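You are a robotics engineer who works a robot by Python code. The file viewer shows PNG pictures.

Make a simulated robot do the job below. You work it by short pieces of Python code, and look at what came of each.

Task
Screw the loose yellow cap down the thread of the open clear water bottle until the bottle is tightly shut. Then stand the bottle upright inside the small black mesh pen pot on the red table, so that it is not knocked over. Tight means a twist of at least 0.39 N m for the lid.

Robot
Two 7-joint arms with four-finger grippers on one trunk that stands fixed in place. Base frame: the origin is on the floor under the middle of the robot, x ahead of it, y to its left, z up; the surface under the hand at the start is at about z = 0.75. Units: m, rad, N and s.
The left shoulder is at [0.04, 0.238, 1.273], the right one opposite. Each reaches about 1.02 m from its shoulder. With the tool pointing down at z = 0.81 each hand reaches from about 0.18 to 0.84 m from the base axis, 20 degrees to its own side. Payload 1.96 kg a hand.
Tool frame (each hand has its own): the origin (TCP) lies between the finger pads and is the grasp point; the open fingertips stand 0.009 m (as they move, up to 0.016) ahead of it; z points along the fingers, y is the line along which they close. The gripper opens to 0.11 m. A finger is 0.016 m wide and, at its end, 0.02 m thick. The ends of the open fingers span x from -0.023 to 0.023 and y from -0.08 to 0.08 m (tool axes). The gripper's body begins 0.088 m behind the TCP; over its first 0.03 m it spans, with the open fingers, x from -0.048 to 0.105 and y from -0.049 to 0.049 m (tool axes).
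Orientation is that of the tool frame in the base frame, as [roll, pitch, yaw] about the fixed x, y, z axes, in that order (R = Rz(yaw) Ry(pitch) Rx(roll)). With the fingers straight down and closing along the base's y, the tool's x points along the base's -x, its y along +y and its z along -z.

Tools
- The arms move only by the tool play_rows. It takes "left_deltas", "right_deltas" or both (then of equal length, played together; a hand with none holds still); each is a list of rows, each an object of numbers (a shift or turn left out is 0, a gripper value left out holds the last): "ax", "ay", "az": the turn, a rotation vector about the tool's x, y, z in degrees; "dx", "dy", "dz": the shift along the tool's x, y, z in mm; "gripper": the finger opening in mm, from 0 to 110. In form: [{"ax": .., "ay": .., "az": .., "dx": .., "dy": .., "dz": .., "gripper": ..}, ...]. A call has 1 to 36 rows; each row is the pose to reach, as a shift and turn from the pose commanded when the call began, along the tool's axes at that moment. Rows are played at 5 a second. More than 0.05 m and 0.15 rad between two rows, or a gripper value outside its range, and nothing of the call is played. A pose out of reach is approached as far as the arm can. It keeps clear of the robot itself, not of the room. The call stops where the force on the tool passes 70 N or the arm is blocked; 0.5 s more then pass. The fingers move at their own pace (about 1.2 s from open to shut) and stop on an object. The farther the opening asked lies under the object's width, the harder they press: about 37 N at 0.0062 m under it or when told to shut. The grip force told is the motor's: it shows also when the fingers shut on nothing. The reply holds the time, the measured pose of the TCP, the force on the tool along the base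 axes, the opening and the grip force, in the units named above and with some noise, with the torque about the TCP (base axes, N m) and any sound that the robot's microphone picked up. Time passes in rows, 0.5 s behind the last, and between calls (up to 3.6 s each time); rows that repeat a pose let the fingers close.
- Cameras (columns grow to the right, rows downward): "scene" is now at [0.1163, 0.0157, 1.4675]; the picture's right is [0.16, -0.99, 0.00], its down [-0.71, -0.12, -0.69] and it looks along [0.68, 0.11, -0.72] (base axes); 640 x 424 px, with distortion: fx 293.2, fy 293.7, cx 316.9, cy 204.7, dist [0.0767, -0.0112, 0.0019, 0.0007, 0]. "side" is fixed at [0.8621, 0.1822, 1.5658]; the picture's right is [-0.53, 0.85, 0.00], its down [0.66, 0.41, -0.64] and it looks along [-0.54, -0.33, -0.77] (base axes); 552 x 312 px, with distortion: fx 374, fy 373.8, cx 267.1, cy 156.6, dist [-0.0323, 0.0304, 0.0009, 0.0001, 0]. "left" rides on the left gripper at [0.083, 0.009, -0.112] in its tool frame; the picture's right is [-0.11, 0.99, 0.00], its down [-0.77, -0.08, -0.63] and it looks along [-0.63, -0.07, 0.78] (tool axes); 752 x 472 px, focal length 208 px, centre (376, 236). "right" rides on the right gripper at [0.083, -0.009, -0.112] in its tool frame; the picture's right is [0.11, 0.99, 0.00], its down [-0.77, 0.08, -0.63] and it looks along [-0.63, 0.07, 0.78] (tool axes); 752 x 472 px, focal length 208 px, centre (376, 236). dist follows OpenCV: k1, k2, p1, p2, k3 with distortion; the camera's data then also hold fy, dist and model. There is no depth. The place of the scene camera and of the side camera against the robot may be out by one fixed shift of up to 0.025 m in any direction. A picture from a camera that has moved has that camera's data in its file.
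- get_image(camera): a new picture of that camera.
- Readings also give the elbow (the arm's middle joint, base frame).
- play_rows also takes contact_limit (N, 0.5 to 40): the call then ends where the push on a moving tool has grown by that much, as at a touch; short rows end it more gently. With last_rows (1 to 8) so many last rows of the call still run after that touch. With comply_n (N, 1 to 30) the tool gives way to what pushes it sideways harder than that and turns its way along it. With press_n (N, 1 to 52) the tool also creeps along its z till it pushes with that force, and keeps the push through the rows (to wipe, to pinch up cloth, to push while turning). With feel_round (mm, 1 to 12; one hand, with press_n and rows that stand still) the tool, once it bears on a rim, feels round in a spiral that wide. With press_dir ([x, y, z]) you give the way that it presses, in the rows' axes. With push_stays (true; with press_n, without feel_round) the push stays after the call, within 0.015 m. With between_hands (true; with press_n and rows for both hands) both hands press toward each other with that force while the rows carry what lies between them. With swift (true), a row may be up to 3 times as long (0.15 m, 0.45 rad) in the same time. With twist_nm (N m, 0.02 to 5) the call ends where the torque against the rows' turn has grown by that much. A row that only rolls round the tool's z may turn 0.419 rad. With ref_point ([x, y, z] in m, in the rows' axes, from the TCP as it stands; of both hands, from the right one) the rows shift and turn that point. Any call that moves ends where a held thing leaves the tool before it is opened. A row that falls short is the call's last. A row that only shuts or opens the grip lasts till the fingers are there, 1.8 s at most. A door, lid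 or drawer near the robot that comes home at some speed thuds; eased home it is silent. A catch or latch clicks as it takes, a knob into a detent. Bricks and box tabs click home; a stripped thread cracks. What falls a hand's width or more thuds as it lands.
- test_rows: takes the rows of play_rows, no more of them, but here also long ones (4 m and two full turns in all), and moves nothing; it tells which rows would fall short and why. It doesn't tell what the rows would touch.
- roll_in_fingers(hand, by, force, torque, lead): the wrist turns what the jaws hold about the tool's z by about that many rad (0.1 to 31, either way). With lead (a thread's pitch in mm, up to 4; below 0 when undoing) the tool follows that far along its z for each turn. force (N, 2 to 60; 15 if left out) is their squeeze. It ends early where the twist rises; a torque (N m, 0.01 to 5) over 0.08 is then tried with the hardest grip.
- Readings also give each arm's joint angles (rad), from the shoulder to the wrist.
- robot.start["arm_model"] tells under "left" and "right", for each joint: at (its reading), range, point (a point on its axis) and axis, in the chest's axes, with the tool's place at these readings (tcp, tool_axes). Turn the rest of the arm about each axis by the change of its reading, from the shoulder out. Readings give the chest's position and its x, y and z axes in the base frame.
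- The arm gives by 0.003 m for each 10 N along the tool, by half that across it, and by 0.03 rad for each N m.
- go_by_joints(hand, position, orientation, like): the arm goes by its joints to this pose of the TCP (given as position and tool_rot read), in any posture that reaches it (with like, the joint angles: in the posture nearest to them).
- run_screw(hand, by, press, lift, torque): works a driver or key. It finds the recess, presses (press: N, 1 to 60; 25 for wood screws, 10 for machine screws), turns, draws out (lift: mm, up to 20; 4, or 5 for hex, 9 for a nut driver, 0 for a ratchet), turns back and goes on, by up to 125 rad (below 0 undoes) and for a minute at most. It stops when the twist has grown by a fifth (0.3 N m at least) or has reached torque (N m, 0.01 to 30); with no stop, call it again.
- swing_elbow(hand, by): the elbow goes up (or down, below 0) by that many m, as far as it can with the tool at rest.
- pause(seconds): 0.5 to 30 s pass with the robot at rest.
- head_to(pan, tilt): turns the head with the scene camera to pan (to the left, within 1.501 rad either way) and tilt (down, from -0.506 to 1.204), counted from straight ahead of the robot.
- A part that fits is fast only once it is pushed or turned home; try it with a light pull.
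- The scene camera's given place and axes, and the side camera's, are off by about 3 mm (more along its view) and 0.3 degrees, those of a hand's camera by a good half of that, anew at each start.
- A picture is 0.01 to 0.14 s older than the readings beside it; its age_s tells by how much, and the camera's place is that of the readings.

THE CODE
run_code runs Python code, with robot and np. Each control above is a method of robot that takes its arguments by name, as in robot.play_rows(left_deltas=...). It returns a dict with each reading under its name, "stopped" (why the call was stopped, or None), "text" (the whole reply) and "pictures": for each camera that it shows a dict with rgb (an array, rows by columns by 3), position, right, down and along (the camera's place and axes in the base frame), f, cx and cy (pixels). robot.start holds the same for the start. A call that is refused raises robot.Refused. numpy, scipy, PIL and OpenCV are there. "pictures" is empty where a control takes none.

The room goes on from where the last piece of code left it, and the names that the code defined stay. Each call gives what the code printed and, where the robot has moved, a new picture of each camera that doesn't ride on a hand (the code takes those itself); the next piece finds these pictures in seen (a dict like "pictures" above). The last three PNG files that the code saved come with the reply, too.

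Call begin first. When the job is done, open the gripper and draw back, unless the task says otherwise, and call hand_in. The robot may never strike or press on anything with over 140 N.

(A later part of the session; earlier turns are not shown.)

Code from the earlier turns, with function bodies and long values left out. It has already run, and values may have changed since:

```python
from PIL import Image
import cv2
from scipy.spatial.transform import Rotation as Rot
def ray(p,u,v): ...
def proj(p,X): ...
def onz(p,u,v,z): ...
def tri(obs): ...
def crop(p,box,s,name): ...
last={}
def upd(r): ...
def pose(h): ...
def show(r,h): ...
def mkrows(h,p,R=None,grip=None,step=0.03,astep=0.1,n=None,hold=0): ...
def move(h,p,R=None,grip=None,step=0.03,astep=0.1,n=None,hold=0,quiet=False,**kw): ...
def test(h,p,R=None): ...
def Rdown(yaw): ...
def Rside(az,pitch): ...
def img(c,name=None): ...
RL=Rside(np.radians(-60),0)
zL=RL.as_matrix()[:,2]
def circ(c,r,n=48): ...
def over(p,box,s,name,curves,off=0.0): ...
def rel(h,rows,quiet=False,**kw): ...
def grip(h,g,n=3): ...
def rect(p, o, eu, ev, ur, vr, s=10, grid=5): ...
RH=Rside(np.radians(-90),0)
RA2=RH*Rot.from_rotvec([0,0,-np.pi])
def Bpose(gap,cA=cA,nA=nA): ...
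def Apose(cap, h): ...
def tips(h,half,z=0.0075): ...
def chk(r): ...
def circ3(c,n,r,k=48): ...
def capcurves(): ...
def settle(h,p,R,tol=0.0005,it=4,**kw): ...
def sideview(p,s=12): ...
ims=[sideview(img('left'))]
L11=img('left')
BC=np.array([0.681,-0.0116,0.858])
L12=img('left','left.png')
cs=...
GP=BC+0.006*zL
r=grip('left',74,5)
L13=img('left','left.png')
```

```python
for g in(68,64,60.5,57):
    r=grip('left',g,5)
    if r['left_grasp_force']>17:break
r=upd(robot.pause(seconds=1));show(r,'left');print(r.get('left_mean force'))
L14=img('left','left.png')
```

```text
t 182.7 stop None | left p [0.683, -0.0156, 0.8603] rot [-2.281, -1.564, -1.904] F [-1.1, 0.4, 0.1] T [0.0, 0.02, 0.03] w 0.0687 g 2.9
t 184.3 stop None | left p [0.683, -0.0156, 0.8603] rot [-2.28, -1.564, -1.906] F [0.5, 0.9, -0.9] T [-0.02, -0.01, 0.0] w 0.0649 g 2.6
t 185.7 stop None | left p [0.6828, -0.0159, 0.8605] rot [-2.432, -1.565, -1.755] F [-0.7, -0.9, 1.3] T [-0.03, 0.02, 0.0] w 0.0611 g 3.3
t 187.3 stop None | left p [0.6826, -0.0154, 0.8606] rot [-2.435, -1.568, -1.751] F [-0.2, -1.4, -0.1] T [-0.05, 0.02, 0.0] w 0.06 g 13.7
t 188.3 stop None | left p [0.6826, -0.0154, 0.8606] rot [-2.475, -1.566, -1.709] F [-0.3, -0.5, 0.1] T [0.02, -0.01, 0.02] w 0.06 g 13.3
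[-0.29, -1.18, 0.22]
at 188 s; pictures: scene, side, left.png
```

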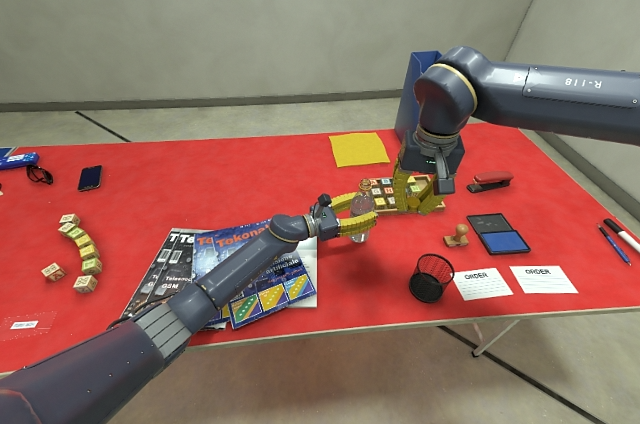

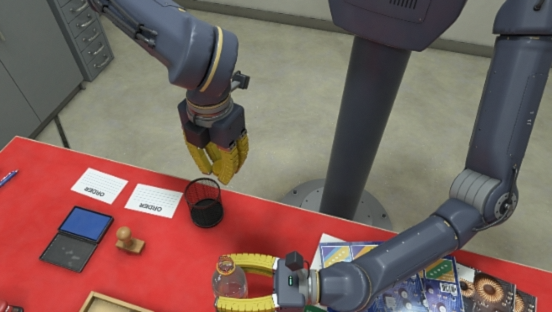

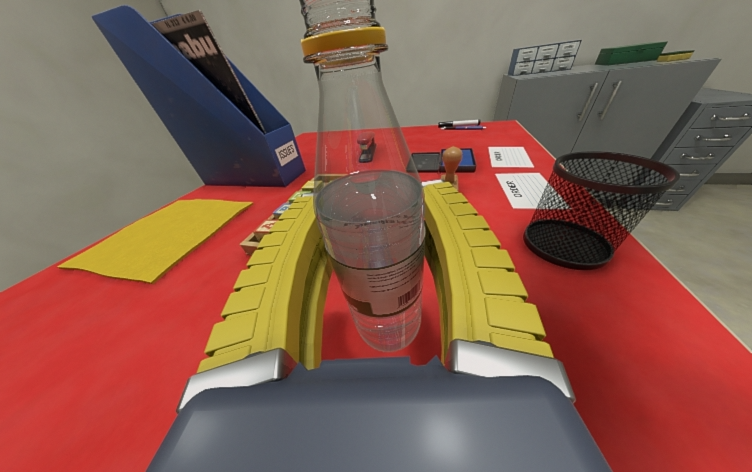

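```python
def ringpos(p,box=(280,5,420,75)):
    x0,y0,x1,y1=box
    im=cv2.resize(p['rgb'][y0:y1,x0:x1],None,fx=4,fy=4,interpolation=cv2.INTER_CUBIC).astype(int)
    m=((im[...,0]-im[...,2])>75)&((im[...,1]-im[...,2])>45)
    nl,lab,st,ce=cv2.connectedComponentsWithStats(m.astype(np.uint8));k=1+np.argmax(st[1:,4])
    ys,xs=np.nonzero(lab==k)
    ul,ur=xs.min(),xs.max()+1
    vl=ys[xs<ul+8].mean();vr=ys[xs>ur-8].mean()
    a=ray(p,x0+ul/4,y0+vl/4);b=ray(p,x0+ur/4,y0+vr/4)
    d=a[1]+b[1];d/=np.linalg.norm(d);ang=np.arccos(a[1]@b[1])/2
    return a[0]+d*0.0160/np.sin(ang)
print(ringpos(L13),ringpos(L14))
r=rel('left',[{'dy':0.7},{'dy':1.3},{'dy':1.3},{'dy':1.3}])
L15=img('left','left.png');print(ringpos(L15),r.get('left_mean force'))
```

```text
[ 0.683  -0.015   0.9526] [ 0.6853 -0.0139  0.9531]
t 189.3 stop None | left p [0.6839, -0.0167, 0.8588] rot [-2.199, -1.563, -1.987] F [0.6, 0.5, -0.2] T [0.12, -0.02, 0.02] w 0.06 g 14.0
[ 0.684  -0.0138  0.9519] [1.32, 0.33, 0.27]
at 189 s; pictures: scene, side, left.png
```

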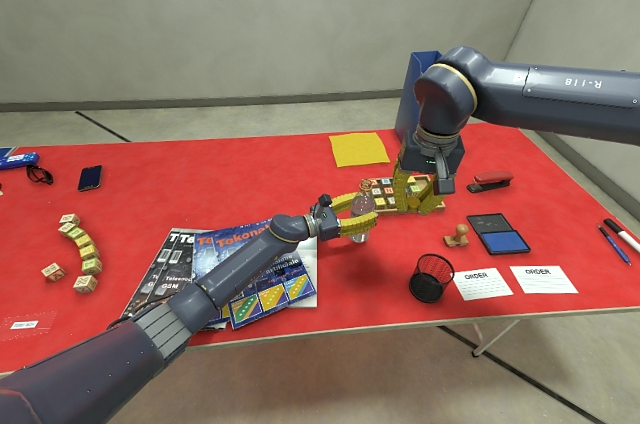

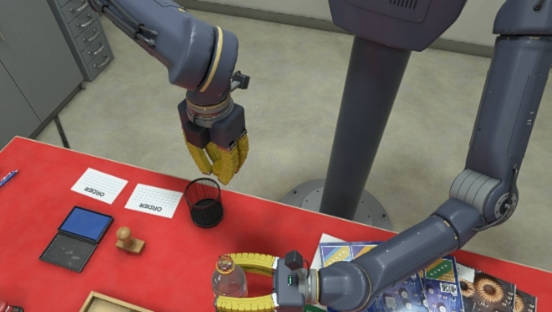

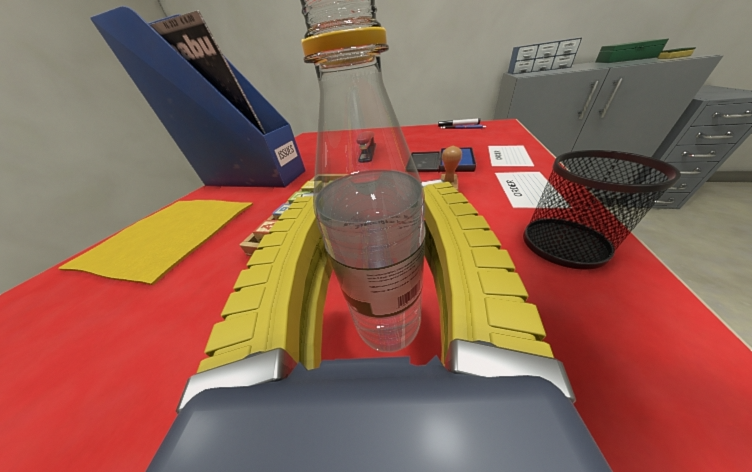

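```python
r=grip('left',53.5,5)
L15=img('left');print(ringpos(L15),r.get('left_mean force'))
NK=np.array([0.682,-0.0115,0.9645])
chk(move('right',[NK[0],NK[1],1.03],Rdown(np.pi),step=0.015,hold=1))
r=move('right',[NK[0],NK[1],1.005],Rdown(np.pi),step=0.008,hold=3);print(r['text'])
R12=img('right','right.png');crop(R12,(320,150,440,260),8,'a.png')
```

```text
t 190.9 stop None | left p [0.6838, -0.0178, 0.8581] rot [-2.081, -1.565, -2.104] F [1.0, -1.1, -0.3] T [-0.06, -0.03, 0.0] w 0.0592 g 30.3
[ 0.6845 -0.0154  0.9521] [0.73, -0.94, 0.13]
t 193.7 stop None | right p [0.6815, -0.0119, 1.0289] rot [-3.136, 0.003, 3.14] F [0.0, 0.2, 0.2] T [-0.04, 0.0, 0.03] w 0.0184 g 16.6
t 195.0 stop None | right p [0.6818, -0.0116, 1.0048] rot [3.138, -0.002, 3.141] F [0.3, -0.3, 0.2] T [0.01, 0.0, 0.01] w 0.0184 g 16.7
time: 195.0
left_position: [0.6839, -0.0179, 0.8581]
left_tool_rot: [-2.289, -1.562, -1.895]
left_ft_force: [0.3, 0.3, -0.5]
left_mean force: [-0.17, -0.71, -0.13]
left_torque: [0.04, 0.0, 0.0]
left_gripper_width: 0.0592
left_grasp_force: 30.1
left_joint angles: [0.496, 0.281, -0.702, 1.276, -1.126, 0.586, -1.819]
left_elbow: [0.2665, 0.3423, 0.9091]
right_position: [0.6818, -0.0116, 1.0048]
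right_tool_rot: [3.138, -0.002, 3.141]
right_ft_force: [0.3, -0.3, 0.2]
right_mean force: [0.04, -0.21, 0.08]
right_torque: [0.01, 0.0, 0.01]
right_gripper_width: 0.0184
right_grasp_force: 16.7
right_joint angles: [1.534, 0.194, -1.62, 1.232, -2.154, 1.815, -2.67]
right_elbow: [0.48, -0.289, 1.2525]
right joints allow a turn about the tool's z of: [5.934, -0.349]
chest position: [0.0001, 0.0006, 1.2731]
chest axes: [[1.0, 0.0, 0.0], [0.0, 1.0, 0.0], [0.0, 0.0, 1.0]]
head pan, tilt: [0.161, 0.806]
at 195 s; pictures: scene, side, right.png, a.png
```

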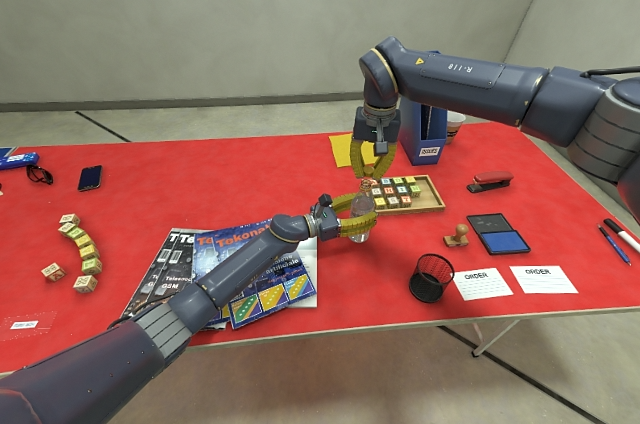

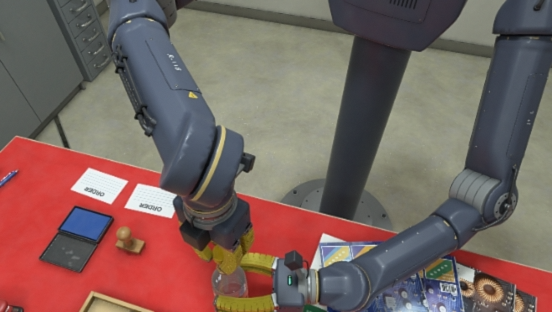

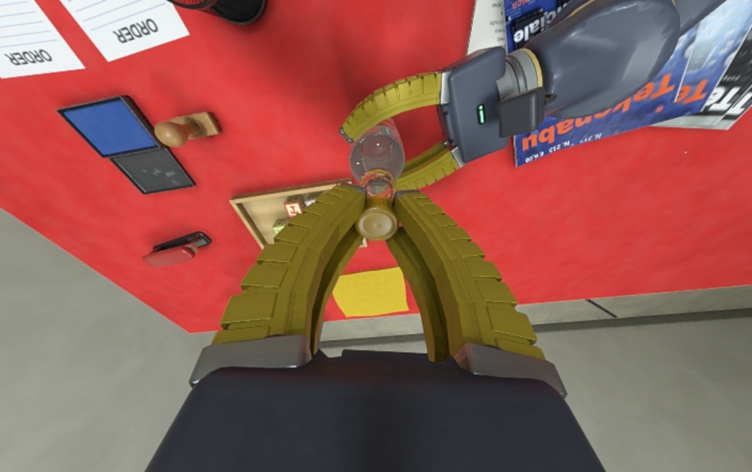

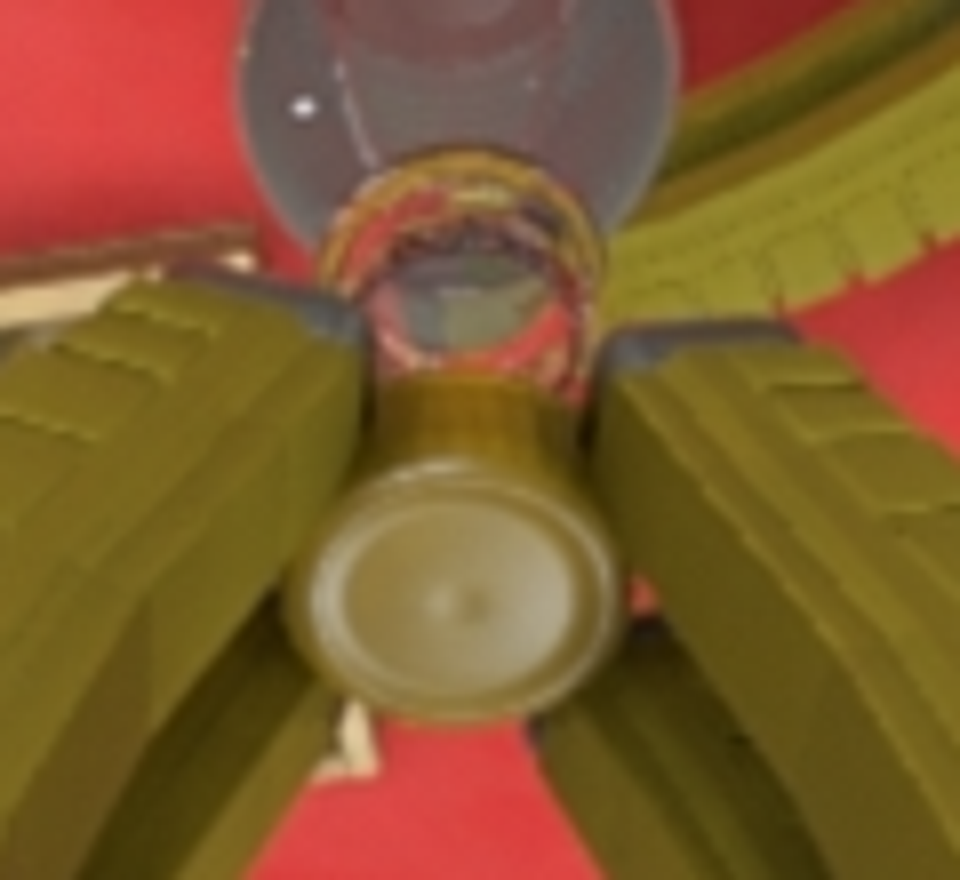

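```python
def nk_overlay(p,name):
    pr,Rr=pose('right');zz=Rr.apply([0,0,1])
    cs=[circ3(pr-0.0005*zz,zz,0.0150),circ([NK[0],NK[1],0.9525],0.016),circ([NK[0],NK[1],0.9645],0.0127),circ([NK[0],NK[1],0.889],0.0295)]
    over(p,(335,130,425,255),9,name,cs)
nk_overlay(R12,'a.png');p12=pose('right')
chk(move('right',[NK[0],NK[1],1.005],Rdown(np.pi/2),hold=3))
R13=img('right');nk_overlay(R13,'b.png');p13=pose('right')
```

```text
t 198.9 stop None | right p [0.6822, -0.0115, 1.0044] rot [3.141, 0.004, 1.576] F [0.7, -0.2, 0.4] T [-0.02, 0.01, -0.01] w 0.0184 g 16.8
at 199 s; pictures: scene, side, a.png, b.png
```

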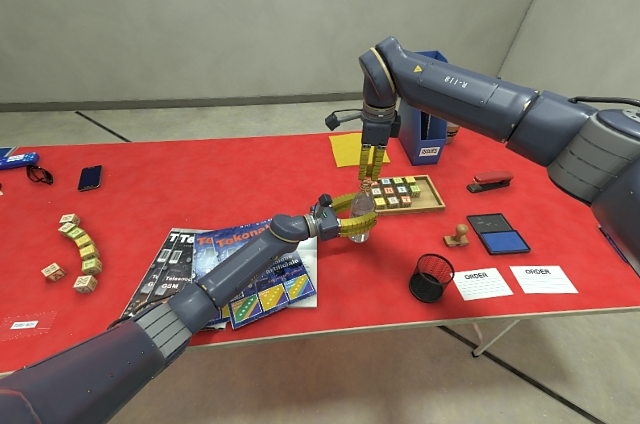

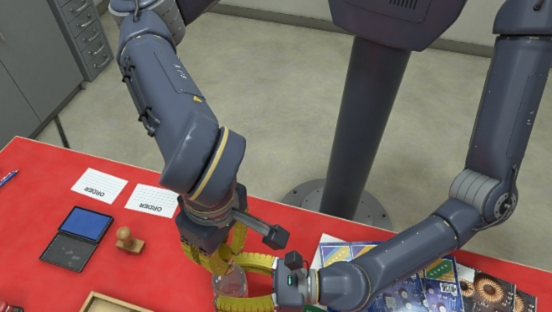

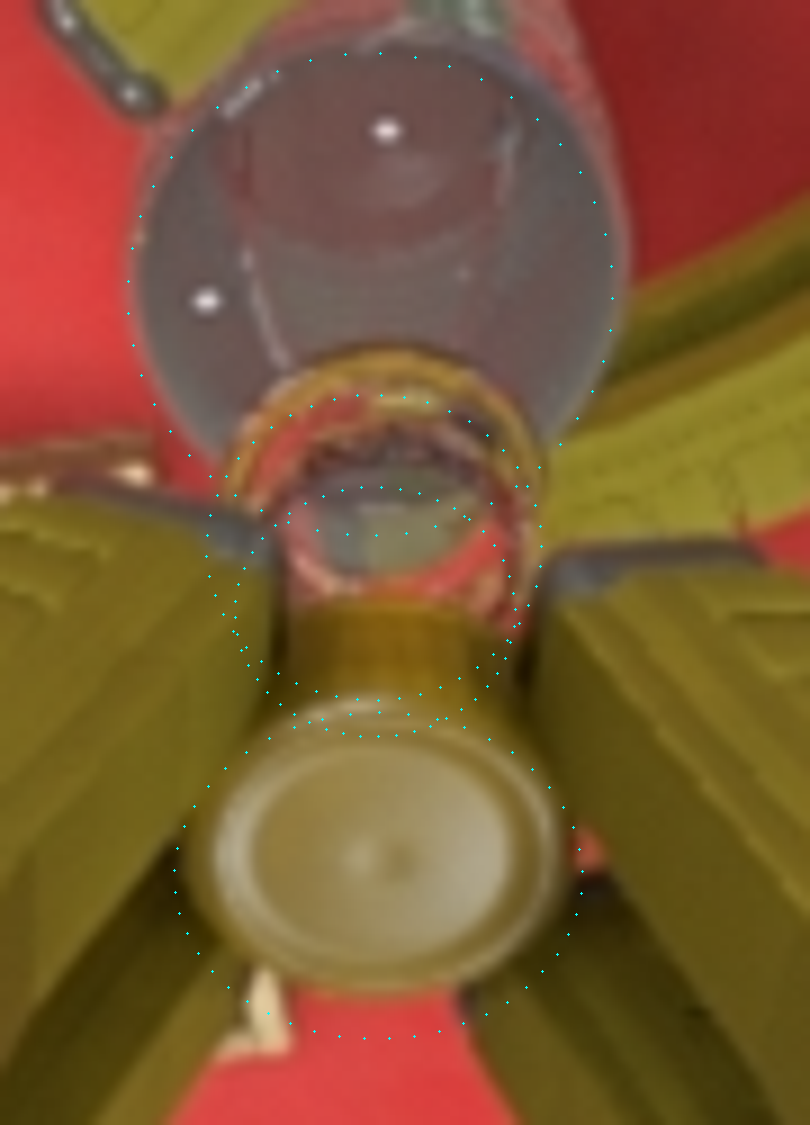

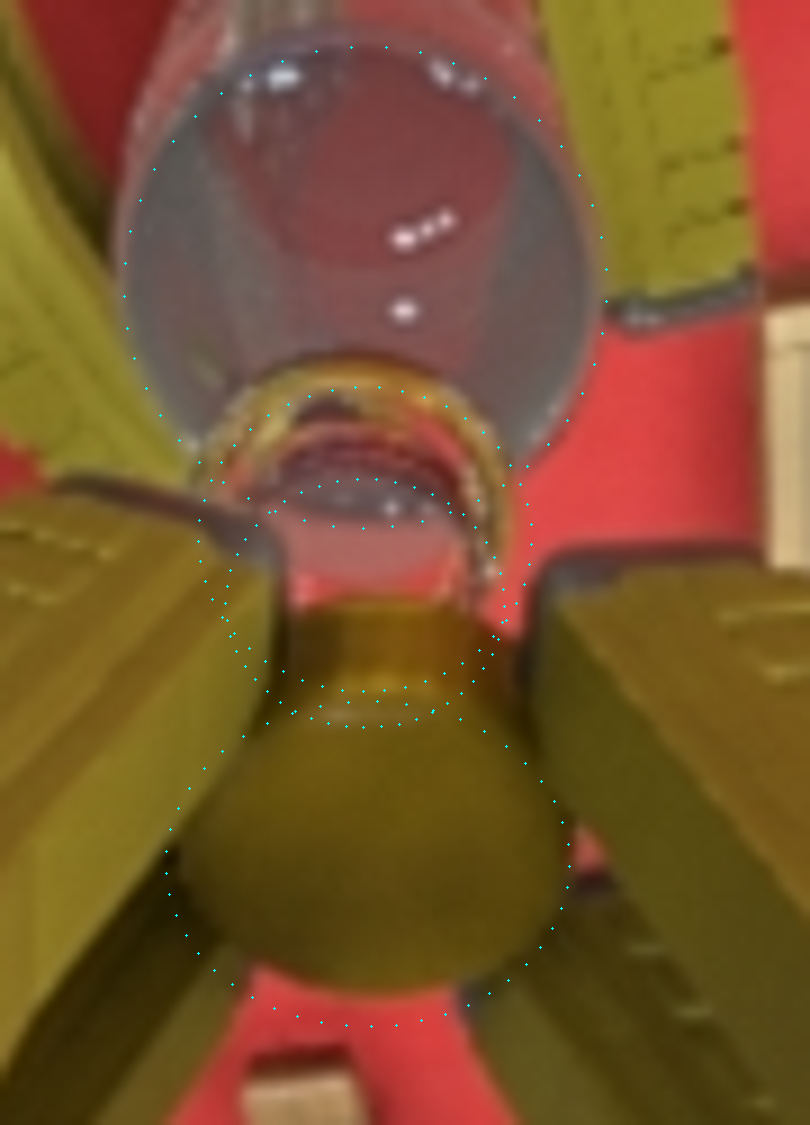

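```python
NK=np.array([0.680,-0.0106,0.9645])
chk(move('right',[NK[0],NK[1],1.0],Rdown(np.pi),hold=1))
chk(move('right',[NK[0],NK[1],0.983],Rdown(np.pi),step=0.003,contact_limit=2.5,hold=2))
settle('right',np.array([NK[0],NK[1],0.982]),Rdown(np.pi),tol=0.0006)
show(last,'right')
R14=img('right');nk_overlay(R14,'a.png')
L16=img('left');crop(L16,(270,0,430,90),6,'b.png')
```

```text
t 202.5 stop None | right p [0.6807, -0.0104, 1.0017] rot [3.14, -0.001, 3.134] F [0.6, -0.1, -0.6] T [0.0, 0.04, 0.0] w 0.0184 g 16.4
t 204.4 stop None | right p [0.679, -0.011, 0.9814] rot [3.139, 0.0, -3.137] F [0.8, 0.3, 0.0] T [-0.03, -0.01, -0.02] w 0.0184 g 16.7
right err mm [0.  0.1 0.4] deg 0.17433738379561564 F [0.1, -0.4, -0.5]
t 206.5 stop None | right p [0.68, -0.0105, 0.9824] rot [3.14, 0.0, -3.139] F [0.1, -0.4, -0.5] T [0.01, -0.02, -0.01] w 0.0184 g 16.3
at 207 s; pictures: scene, side, a.png, b.png
```

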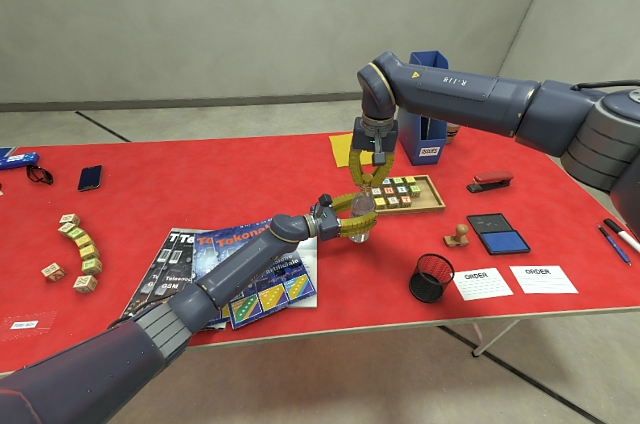

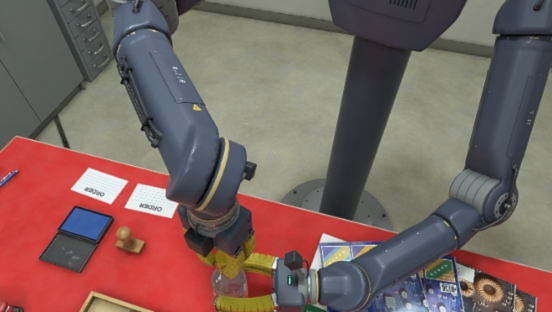

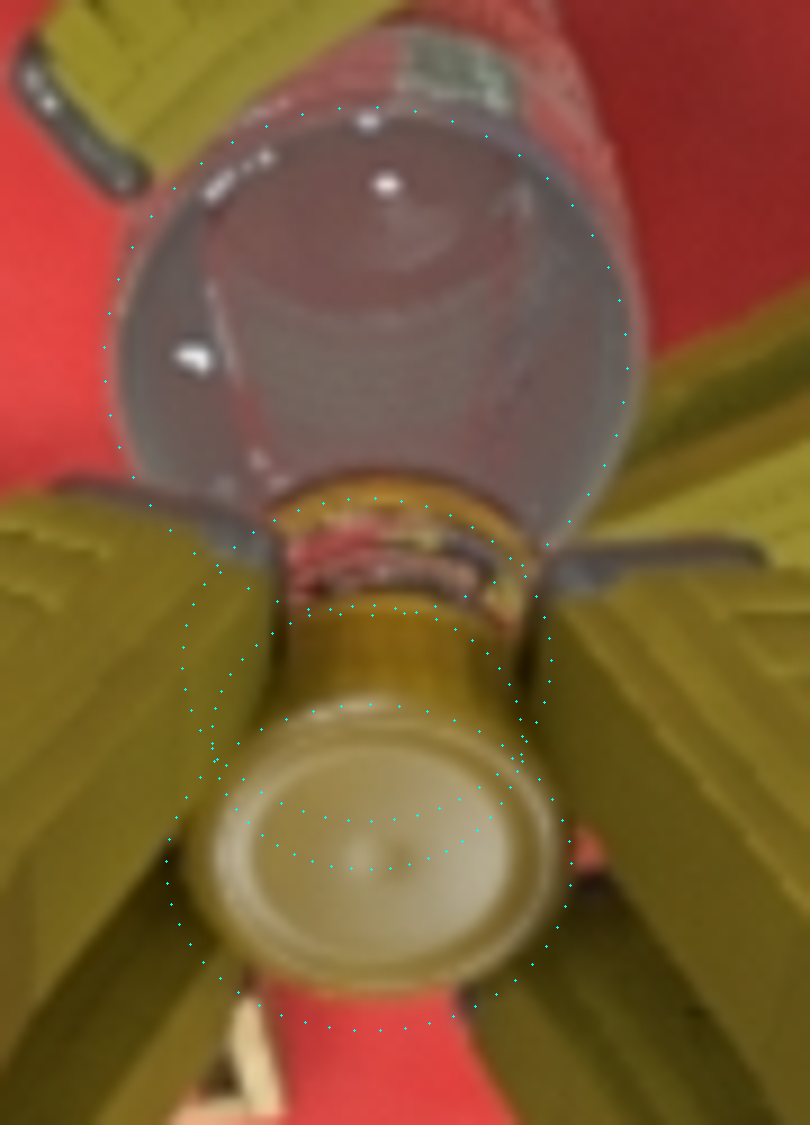

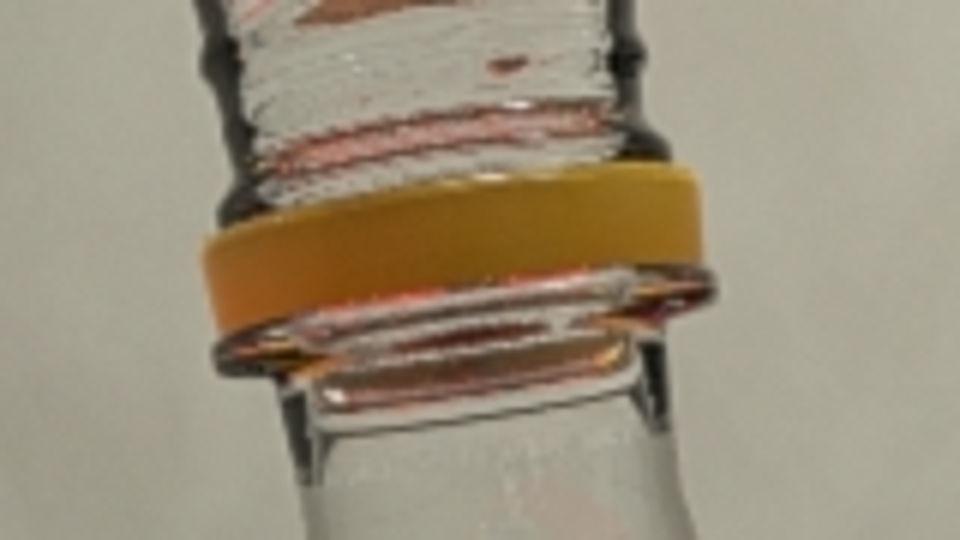

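```python
r=rel('right',[{'dz':0.7*i} for i in range(1,25)],contact_limit=3);show(r,'left')
r=upd(robot.pause(seconds=0.8));show(r,'right');print(r.get('right_mean force'),r.get('left_mean force'))
R14=img('right');nk_overlay(R14,'a.png')
L16=img('left');crop(L16,(250,0,450,90),5,'b.png')
```

```text
t 211.2 stop stopped in row 21 (right hand): the force on the tool changed by as much as was asked; the commanded pose now lies on the row's line, as far along as the tool got | right p [0.6807, -0.011, 0.9701] rot [3.14, 0.0, -3.139] F [0.0, 0.1, 0.0] T [0.02, 0.0, -0.02] w 0.0189 g 17.0
t 211.2 stop stopped in row 21 (right hand): the force on the tool changed by as much as was asked; the commanded pose now lies on the row's line, as far along as the tool got | left p [0.6838, -0.0179, 0.858] rot [-2.358, -1.563, -1.828] F [-0.4, -0.7, 0.6] T [0.03, 0.04, 0.04] w 0.0592 g 29.7
t 212.1 stop None | right p [0.6807, -0.011, 0.9701] rot [3.14, 0.0, -3.139] F [0.5, 0.2, 0.4] T [0.01, 0.01, -0.02] w 0.0189 g 16.9
[-0.05, -0.44, -0.02] [-0.25, -0.63, 0.52]
at 212 s; pictures: scene, side, a.png, b.png
```

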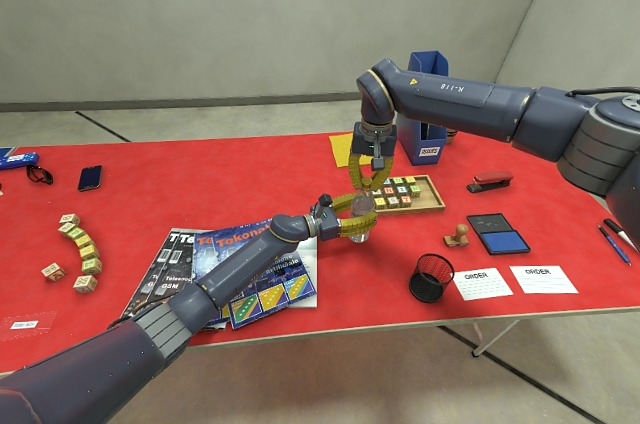

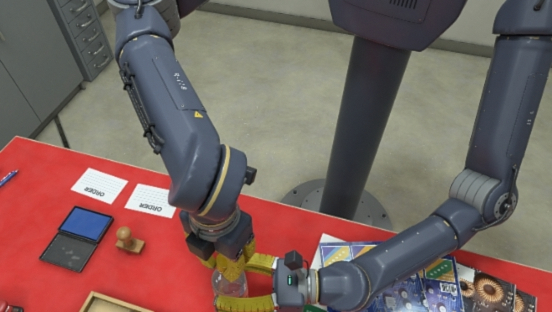

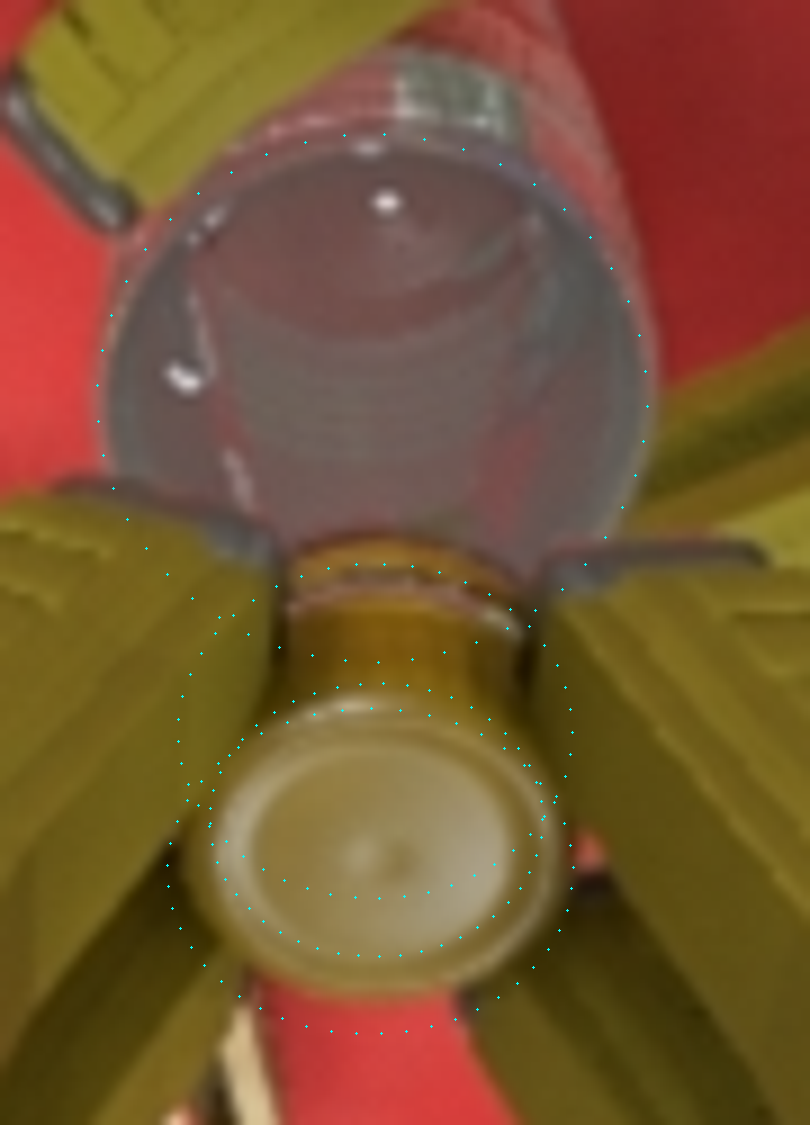

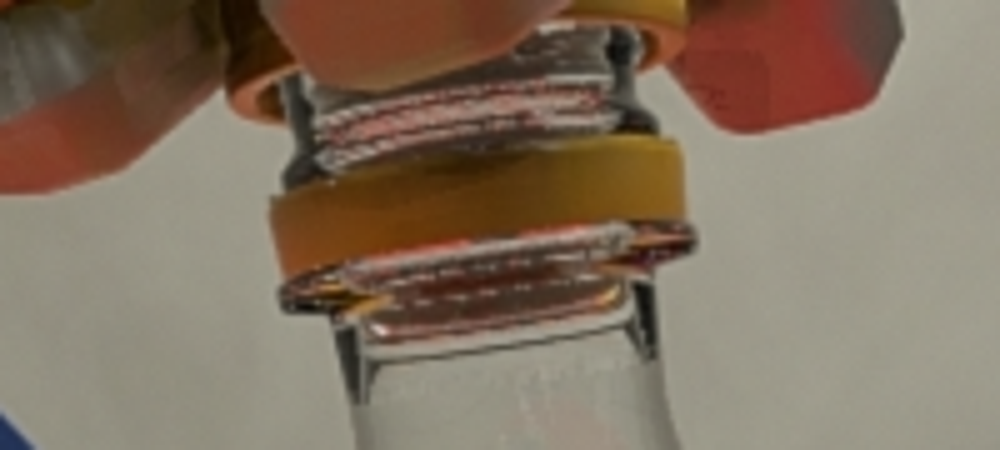

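```python
r=rel('right',[{'az':8.0*i} for i in range(1,16)],press_n=4,twist_nm=0.2);show(r,'left');print(r['text'])
L16=img('left');crop(L16,(250,0,450,90),5,'b.png')
R14=img('right');crop(R14,(335,130,425,255),7,'a.png')
```

```text
t 215.4 stop None | right p [0.6794, -0.0112, 0.9688] rot [-3.139, -0.001, 1.054] F [0.6, -0.5, 3.5] T [0.0, 0.04, 0.01] w 0.0188 g 17.5
t 215.4 stop None | left p [0.6838, -0.0181, 0.858] rot [-2.286, -1.564, -1.899] F [0.3, -0.1, -0.6] T [0.03, -0.03, -0.02] w 0.0592 g 30.2
time: 215.4
left_position: [0.6838, -0.0181, 0.858]
left_tool_rot: [-2.286, -1.564, -1.899]
left_ft_force: [0.3, -0.1, -0.6]
left_torque: [0.03, -0.03, -0.02]
left_gripper_width: 0.0592
left_grasp_force: 30.2
left_joint angles: [0.496, 0.281, -0.702, 1.276, -1.126, 0.588, -1.819]
left_elbow: [0.2661, 0.3396, 0.9059]
right_position: [0.6794, -0.0112, 0.9688]
right_tool_rot: [-3.139, -0.001, 1.054]
right_ft_force: [0.6, -0.5, 3.5]
right_torque: [0.0, 0.04, 0.01]
right_gripper_width: 0.0188
right_grasp_force: 17.5
right_joint angles: [1.368, 0.185, -1.415, 1.227, -2.44, 1.967, -0.675]
right_elbow: [0.4738, -0.2883, 1.1896]
right joints allow a turn about the tool's z of: [3.84, -2.443]
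chest position: [-0.0, 0.0005, 1.2731]
chest axes: [[1.0, 0.0, 0.0001], [0.0, 1.0, 0.0001], [-0.0001, -0.0001, 1.0]]
head pan, tilt: [0.161, 0.806]
at 215 s; pictures: scene, side, b.png, a.png
```

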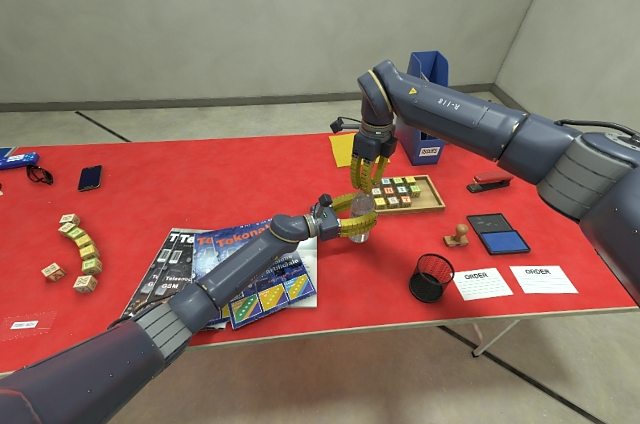

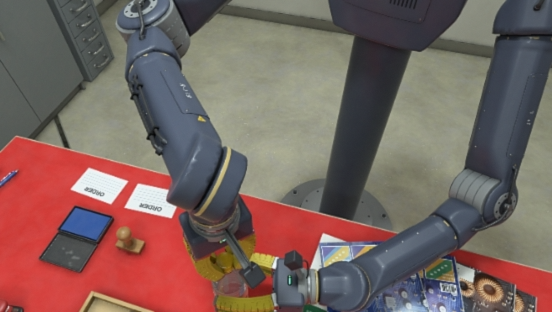

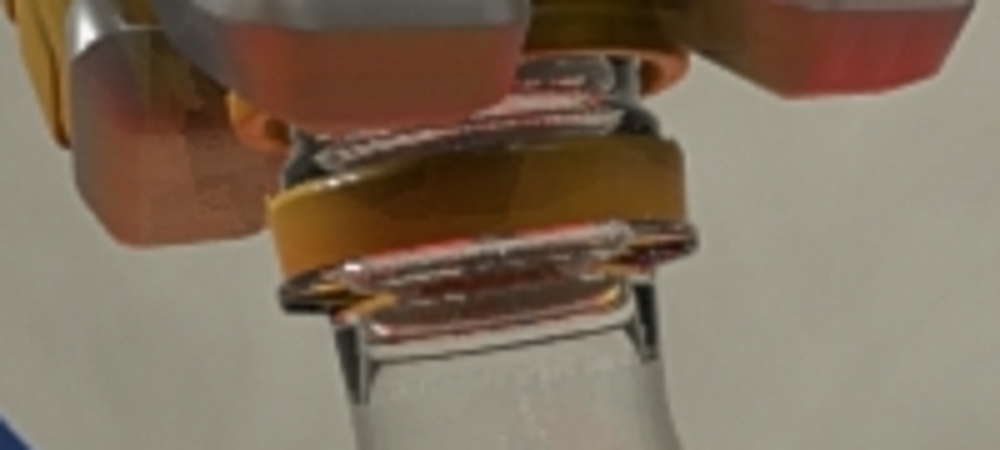

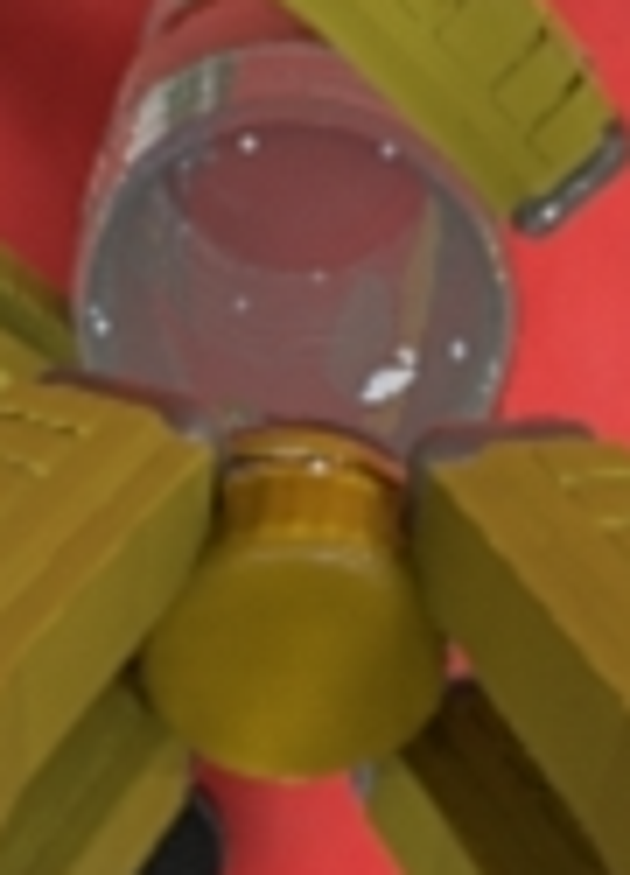

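```python
r=rel('right',[{'az':8.0*i} for i in range(1,26)],press_n=4,twist_nm=0.2);show(r,'left');print([l for l in r['text'].split('\n') if 'allow' in l or 'sound' in l or 'heard' in l])
L16=img('left');crop(L16,(250,0,450,90),5,'b.png')
R14=img('right');crop(R14,(335,130,425,255),7,'a.png')
```

```text
t 219.6 stop stopped in row 19 (right hand): the torque grew by the amount asked; the commanded pose is now the measured one | right p [0.6797, -0.0107, 0.9665] rot [3.138, 0.006, -1.286] F [1.7, -1.4, 2.2] T [-0.01, 0.02, -0.31] w 0.0184 g 16.2
t 219.6 stop stopped in row 19 (right hand): the torque grew by the amount asked; the commanded pose is now the measured one | left p [0.6837, -0.0176, 0.8581] rot [-2.017, -1.565, -2.166] F [-0.5, 1.6, 0.8] T [0.05, -0.04, 0.29] w 0.0588 g 29.7
["right joints allow a turn about the tool's z of: [1.571, -4.887]"]
at 220 s; pictures: scene, side, b.png, a.png
```

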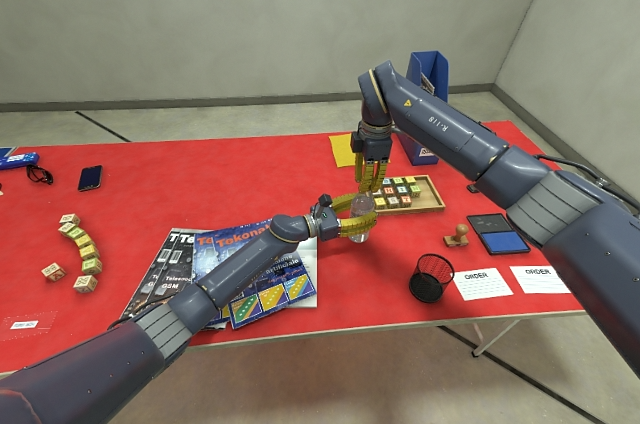

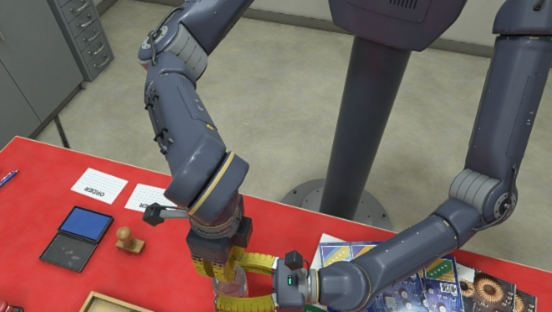

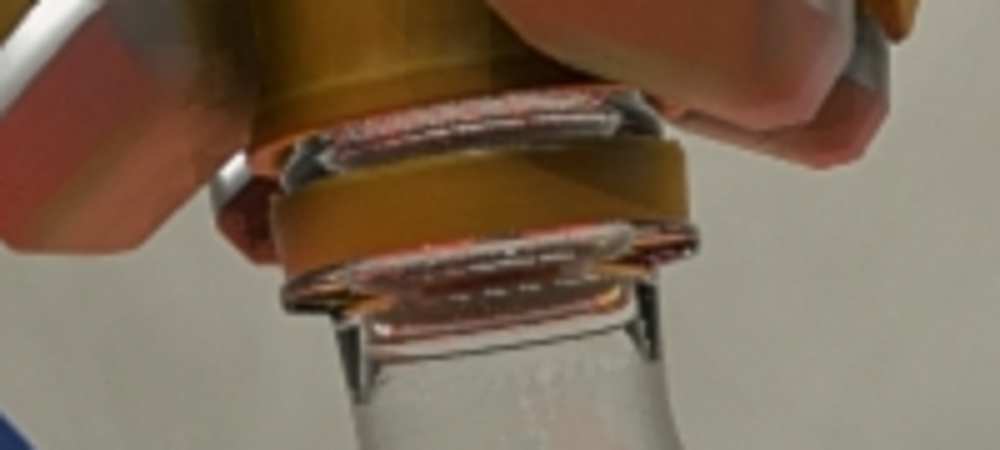

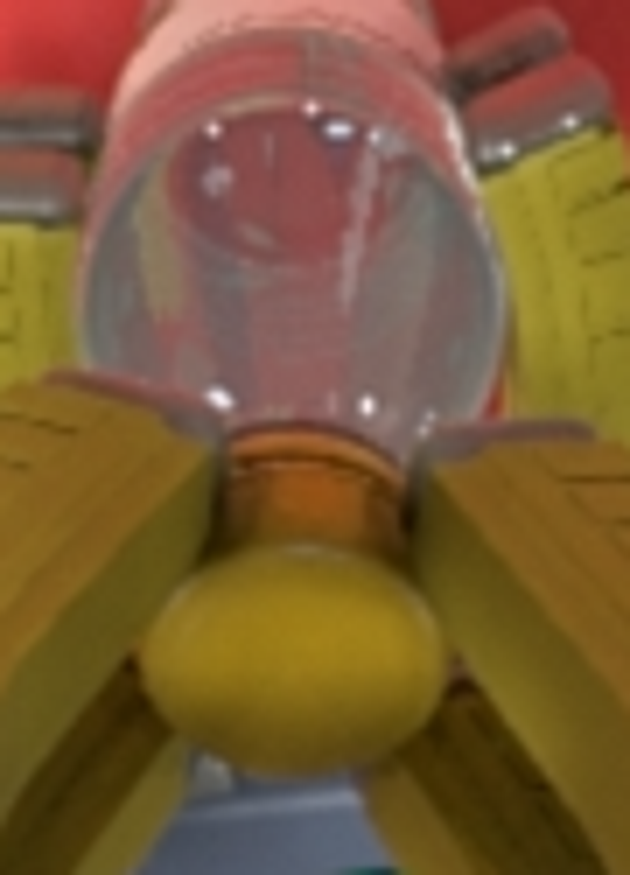

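```python
def tz(n=3):
    a=[];b=[]
    for i in range(n):
        r=upd(robot.pause(seconds=0.5));a.append(r['right_torque'][2]);b.append(r['left_torque'][2])
    print('yaw %.1f z %.4f  Tz right %.3f left %.3f'%(np.degrees(r['right_tool_rot'][2]),r['right_position'][2],np.mean(a),np.mean(b)),'F',r.get('right_mean force'),'w',r['right_gripper_width'],r['right_grasp_force'])
    return np.mean(a),np.mean(b)
tz()
r=grip('right',8,4)
tz()
for k in range(3):
    r=rel('right',[{'az':0.5},{'az':1.0},{'az':1.0}],quiet=True);print(r['stopped'],[l for l in r['text'].split('\n') if 'sound' in l or 'heard' in l])
    a,b=tz(2)
    if abs(a)>0.45:break
```

```text
yaw -72.9 z 0.9665  Tz right -0.313 left 0.310 F [0.48, -0.16, 0.03] w 0.0184 16.2
t 222.4 stop None | right p [0.68, -0.0112, 0.9669] rot [3.137, 0.006, -1.271] F [1.0, -0.7, 1.3] T [0.0, 0.04, -0.27] w 0.0161 g 38.1
yaw -72.9 z 0.9670  Tz right -0.313 left 0.273 F [0.4, 0.05, 1.72] w 0.0161 38.3
None []
yaw -73.5 z 0.9669  Tz right -0.110 left 0.120 F [-0.54, -0.69, 3.24] w 0.0161 38.1
None []
yaw -74.3 z 0.9669  Tz right 0.050 left -0.030 F [-0.54, -0.37, 3.1] w 0.0161 37.2
None []
yaw -75.6 z 0.9678  Tz right 0.335 left -0.325 F [-0.3, 0.01, -0.06] w 0.0161 37.1
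at 229 s; pictures: scene, side
```

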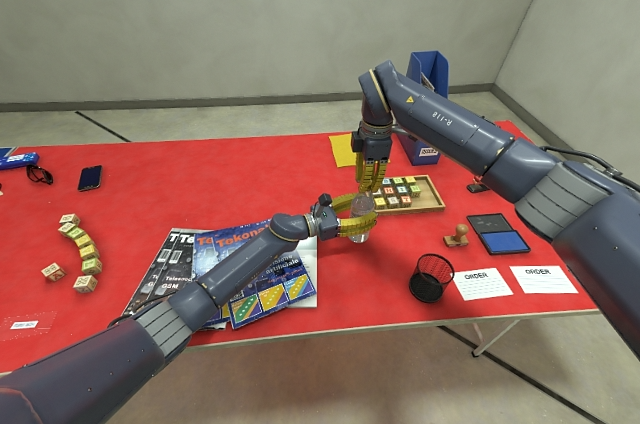

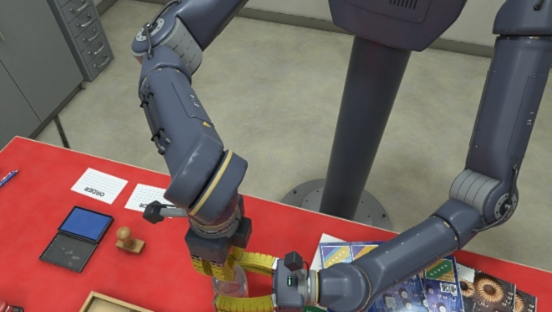

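```python
La=img('left')
for k in range(10):
    r=rel('right',[{'az':0.5},{'az':1.0},{'az':1.0}],quiet=True);print(r['stopped'],[l for l in r['text'].split('\n') if 'sound' in l or 'heard' in l])
    a,b=tz(2)
    if abs(a)>0.56:break
Lb=img('left','left.png');crop(Lb,(250,0,450,90),5,'b.png')
Image.fromarray(np.hstack([La['rgb'][230:360,310:450],Lb['rgb'][230:360,310:450]])).resize((1120,520),Image.BICUBIC).save('a.png')
```

```text
None []
yaw -76.6 z 0.9679  Tz right 0.320 left -0.315 F [0.15, -0.17, 0.12] w 0.0161 36.5
None []
yaw -77.8 z 0.9681  Tz right 0.355 left -0.370 F [-1.62, -0.65, 0.42] w 0.0161 36.5
None []
yaw -79.0 z 0.9680  Tz right 0.380 left -0.375 F [-0.97, -0.33, 2.68] w 0.0161 37.0
None []
yaw -79.7 z 0.9678  Tz right 0.415 left -0.415 F [-0.67, 0.47, 2.62] w 0.0161 36.4
None []
yaw -80.9 z 0.9678  Tz right 0.420 left -0.395 F [-0.28, -0.4, 2.74] w 0.0161 36.6
None []
yaw -81.8 z 0.9672  Tz right 0.445 left -0.420 F [-0.69, 1.04, 0.11] w 0.0161 36.6
None []
yaw -82.7 z 0.9681  Tz right 0.455 left -0.470 F [-1.49, 0.77, 2.8] w 0.0161 36.1
None []
yaw -83.9 z 0.9680  Tz right 0.380 left -0.405 F [-3.05, 0.83, 3.27] w 0.0161 36.2
None []
yaw -84.9 z 0.9681  Tz right 0.420 left -0.455 F [-2.81, 0.83, 1.18] w 0.0161 36.8
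None []
yaw -85.6 z 0.9680  Tz right 0.415 left -0.440 F [-3.61, 1.31, 3.6] w 0.0161 37.2
at 248 s; pictures: scene, side, left.png, b.png, a.png
```

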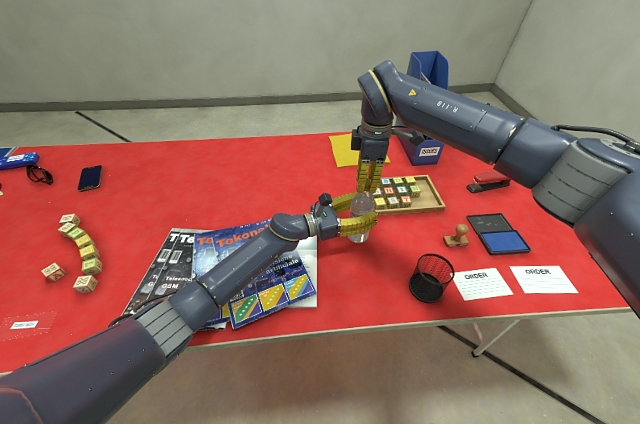

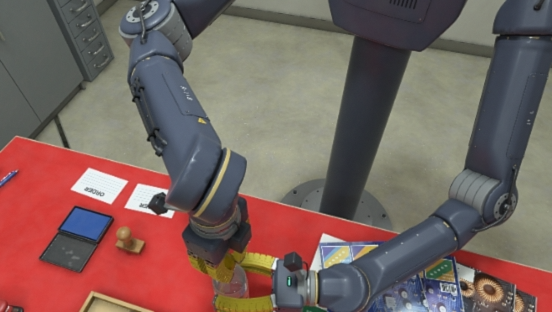

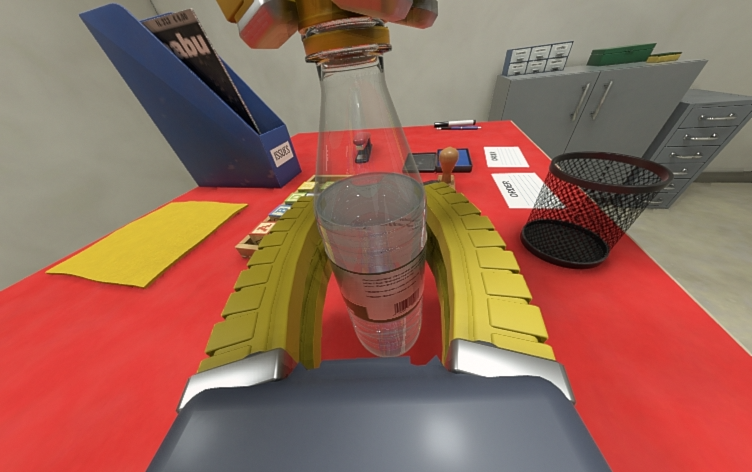

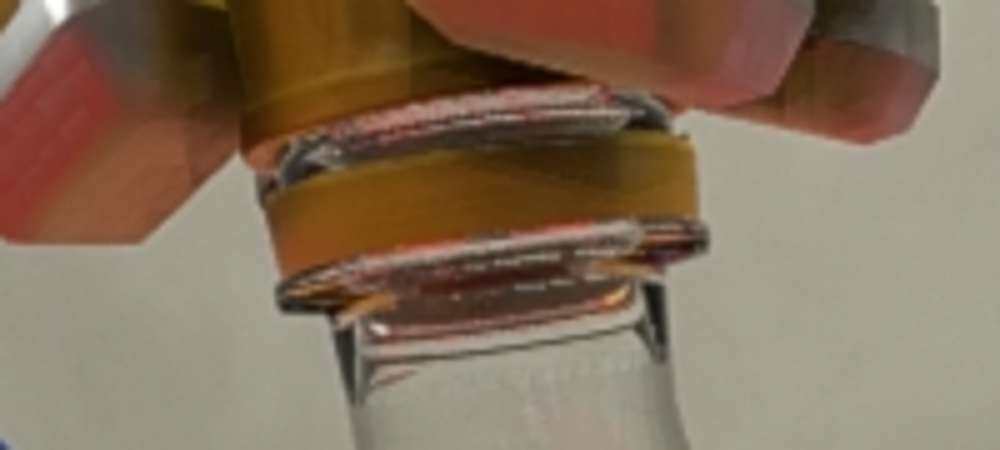

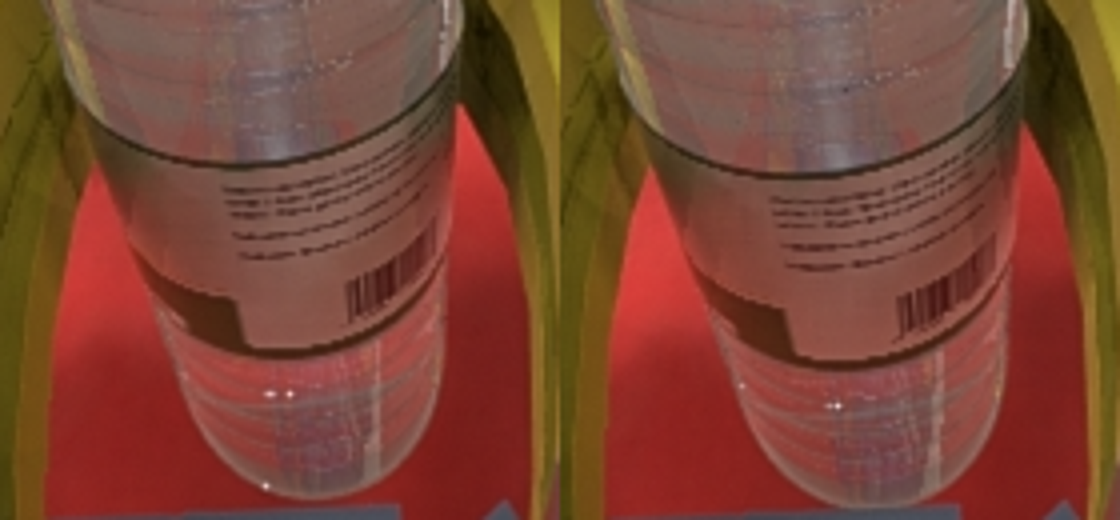

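```python
show(last,'left')
r=rel('right',[{'az':-0.9},{'az':-1.8},{'az':-1.8}]);tz(2);show(last,'left')
r=grip('left',45,5);tz(2);show(last,'left')
La=img('left','left.png');R15=img('right','right.png')
```

```text
t 247.5 stop None | left p [0.6848, -0.018, 0.8594] rot [-3.115, -1.565, -1.091] F [3.9, -3.3, -0.3] T [-0.04, 0.23, -0.42] w 0.0581 g 18.8
t 248.2 stop None | right p [0.6791, -0.0105, 0.968] rot [3.135, 0.008, -1.478] F [-1.9, 1.1, 1.9] T [-0.03, -0.06, 0.13] w 0.0161 g 36.6
yaw -84.6 z 0.9681  Tz right 0.150 left -0.190 F [-1.93, 0.33, 0.36] w 0.0161 37.2
t 249.2 stop None | left p [0.6846, -0.0179, 0.8594] rot [-2.533, -1.567, -1.658] F [2.0, -1.7, -0.2] T [-0.11, 0.14, -0.19] w 0.0578 g 18.2
t 250.8 stop None | left p [0.6847, -0.0177, 0.8594] rot [-2.653, -1.568, -1.544] F [0.7, -1.7, 0.4] T [0.01, 0.04, -0.06] w 0.0572 g 30.1
yaw -84.6 z 0.9679  Tz right 0.060 left -0.090 F [-0.82, 1.09, 0.27] w 0.0161 36.3
t 251.8 stop None | left p [0.6847, -0.0177, 0.8594] rot [-2.67, -1.567, -1.525] F [0.2, -2.0, 0.0] T [-0.02, 0.02, -0.1] w 0.0572 g 30.3
at 252 s; pictures: scene, side, left.png, right.png
```

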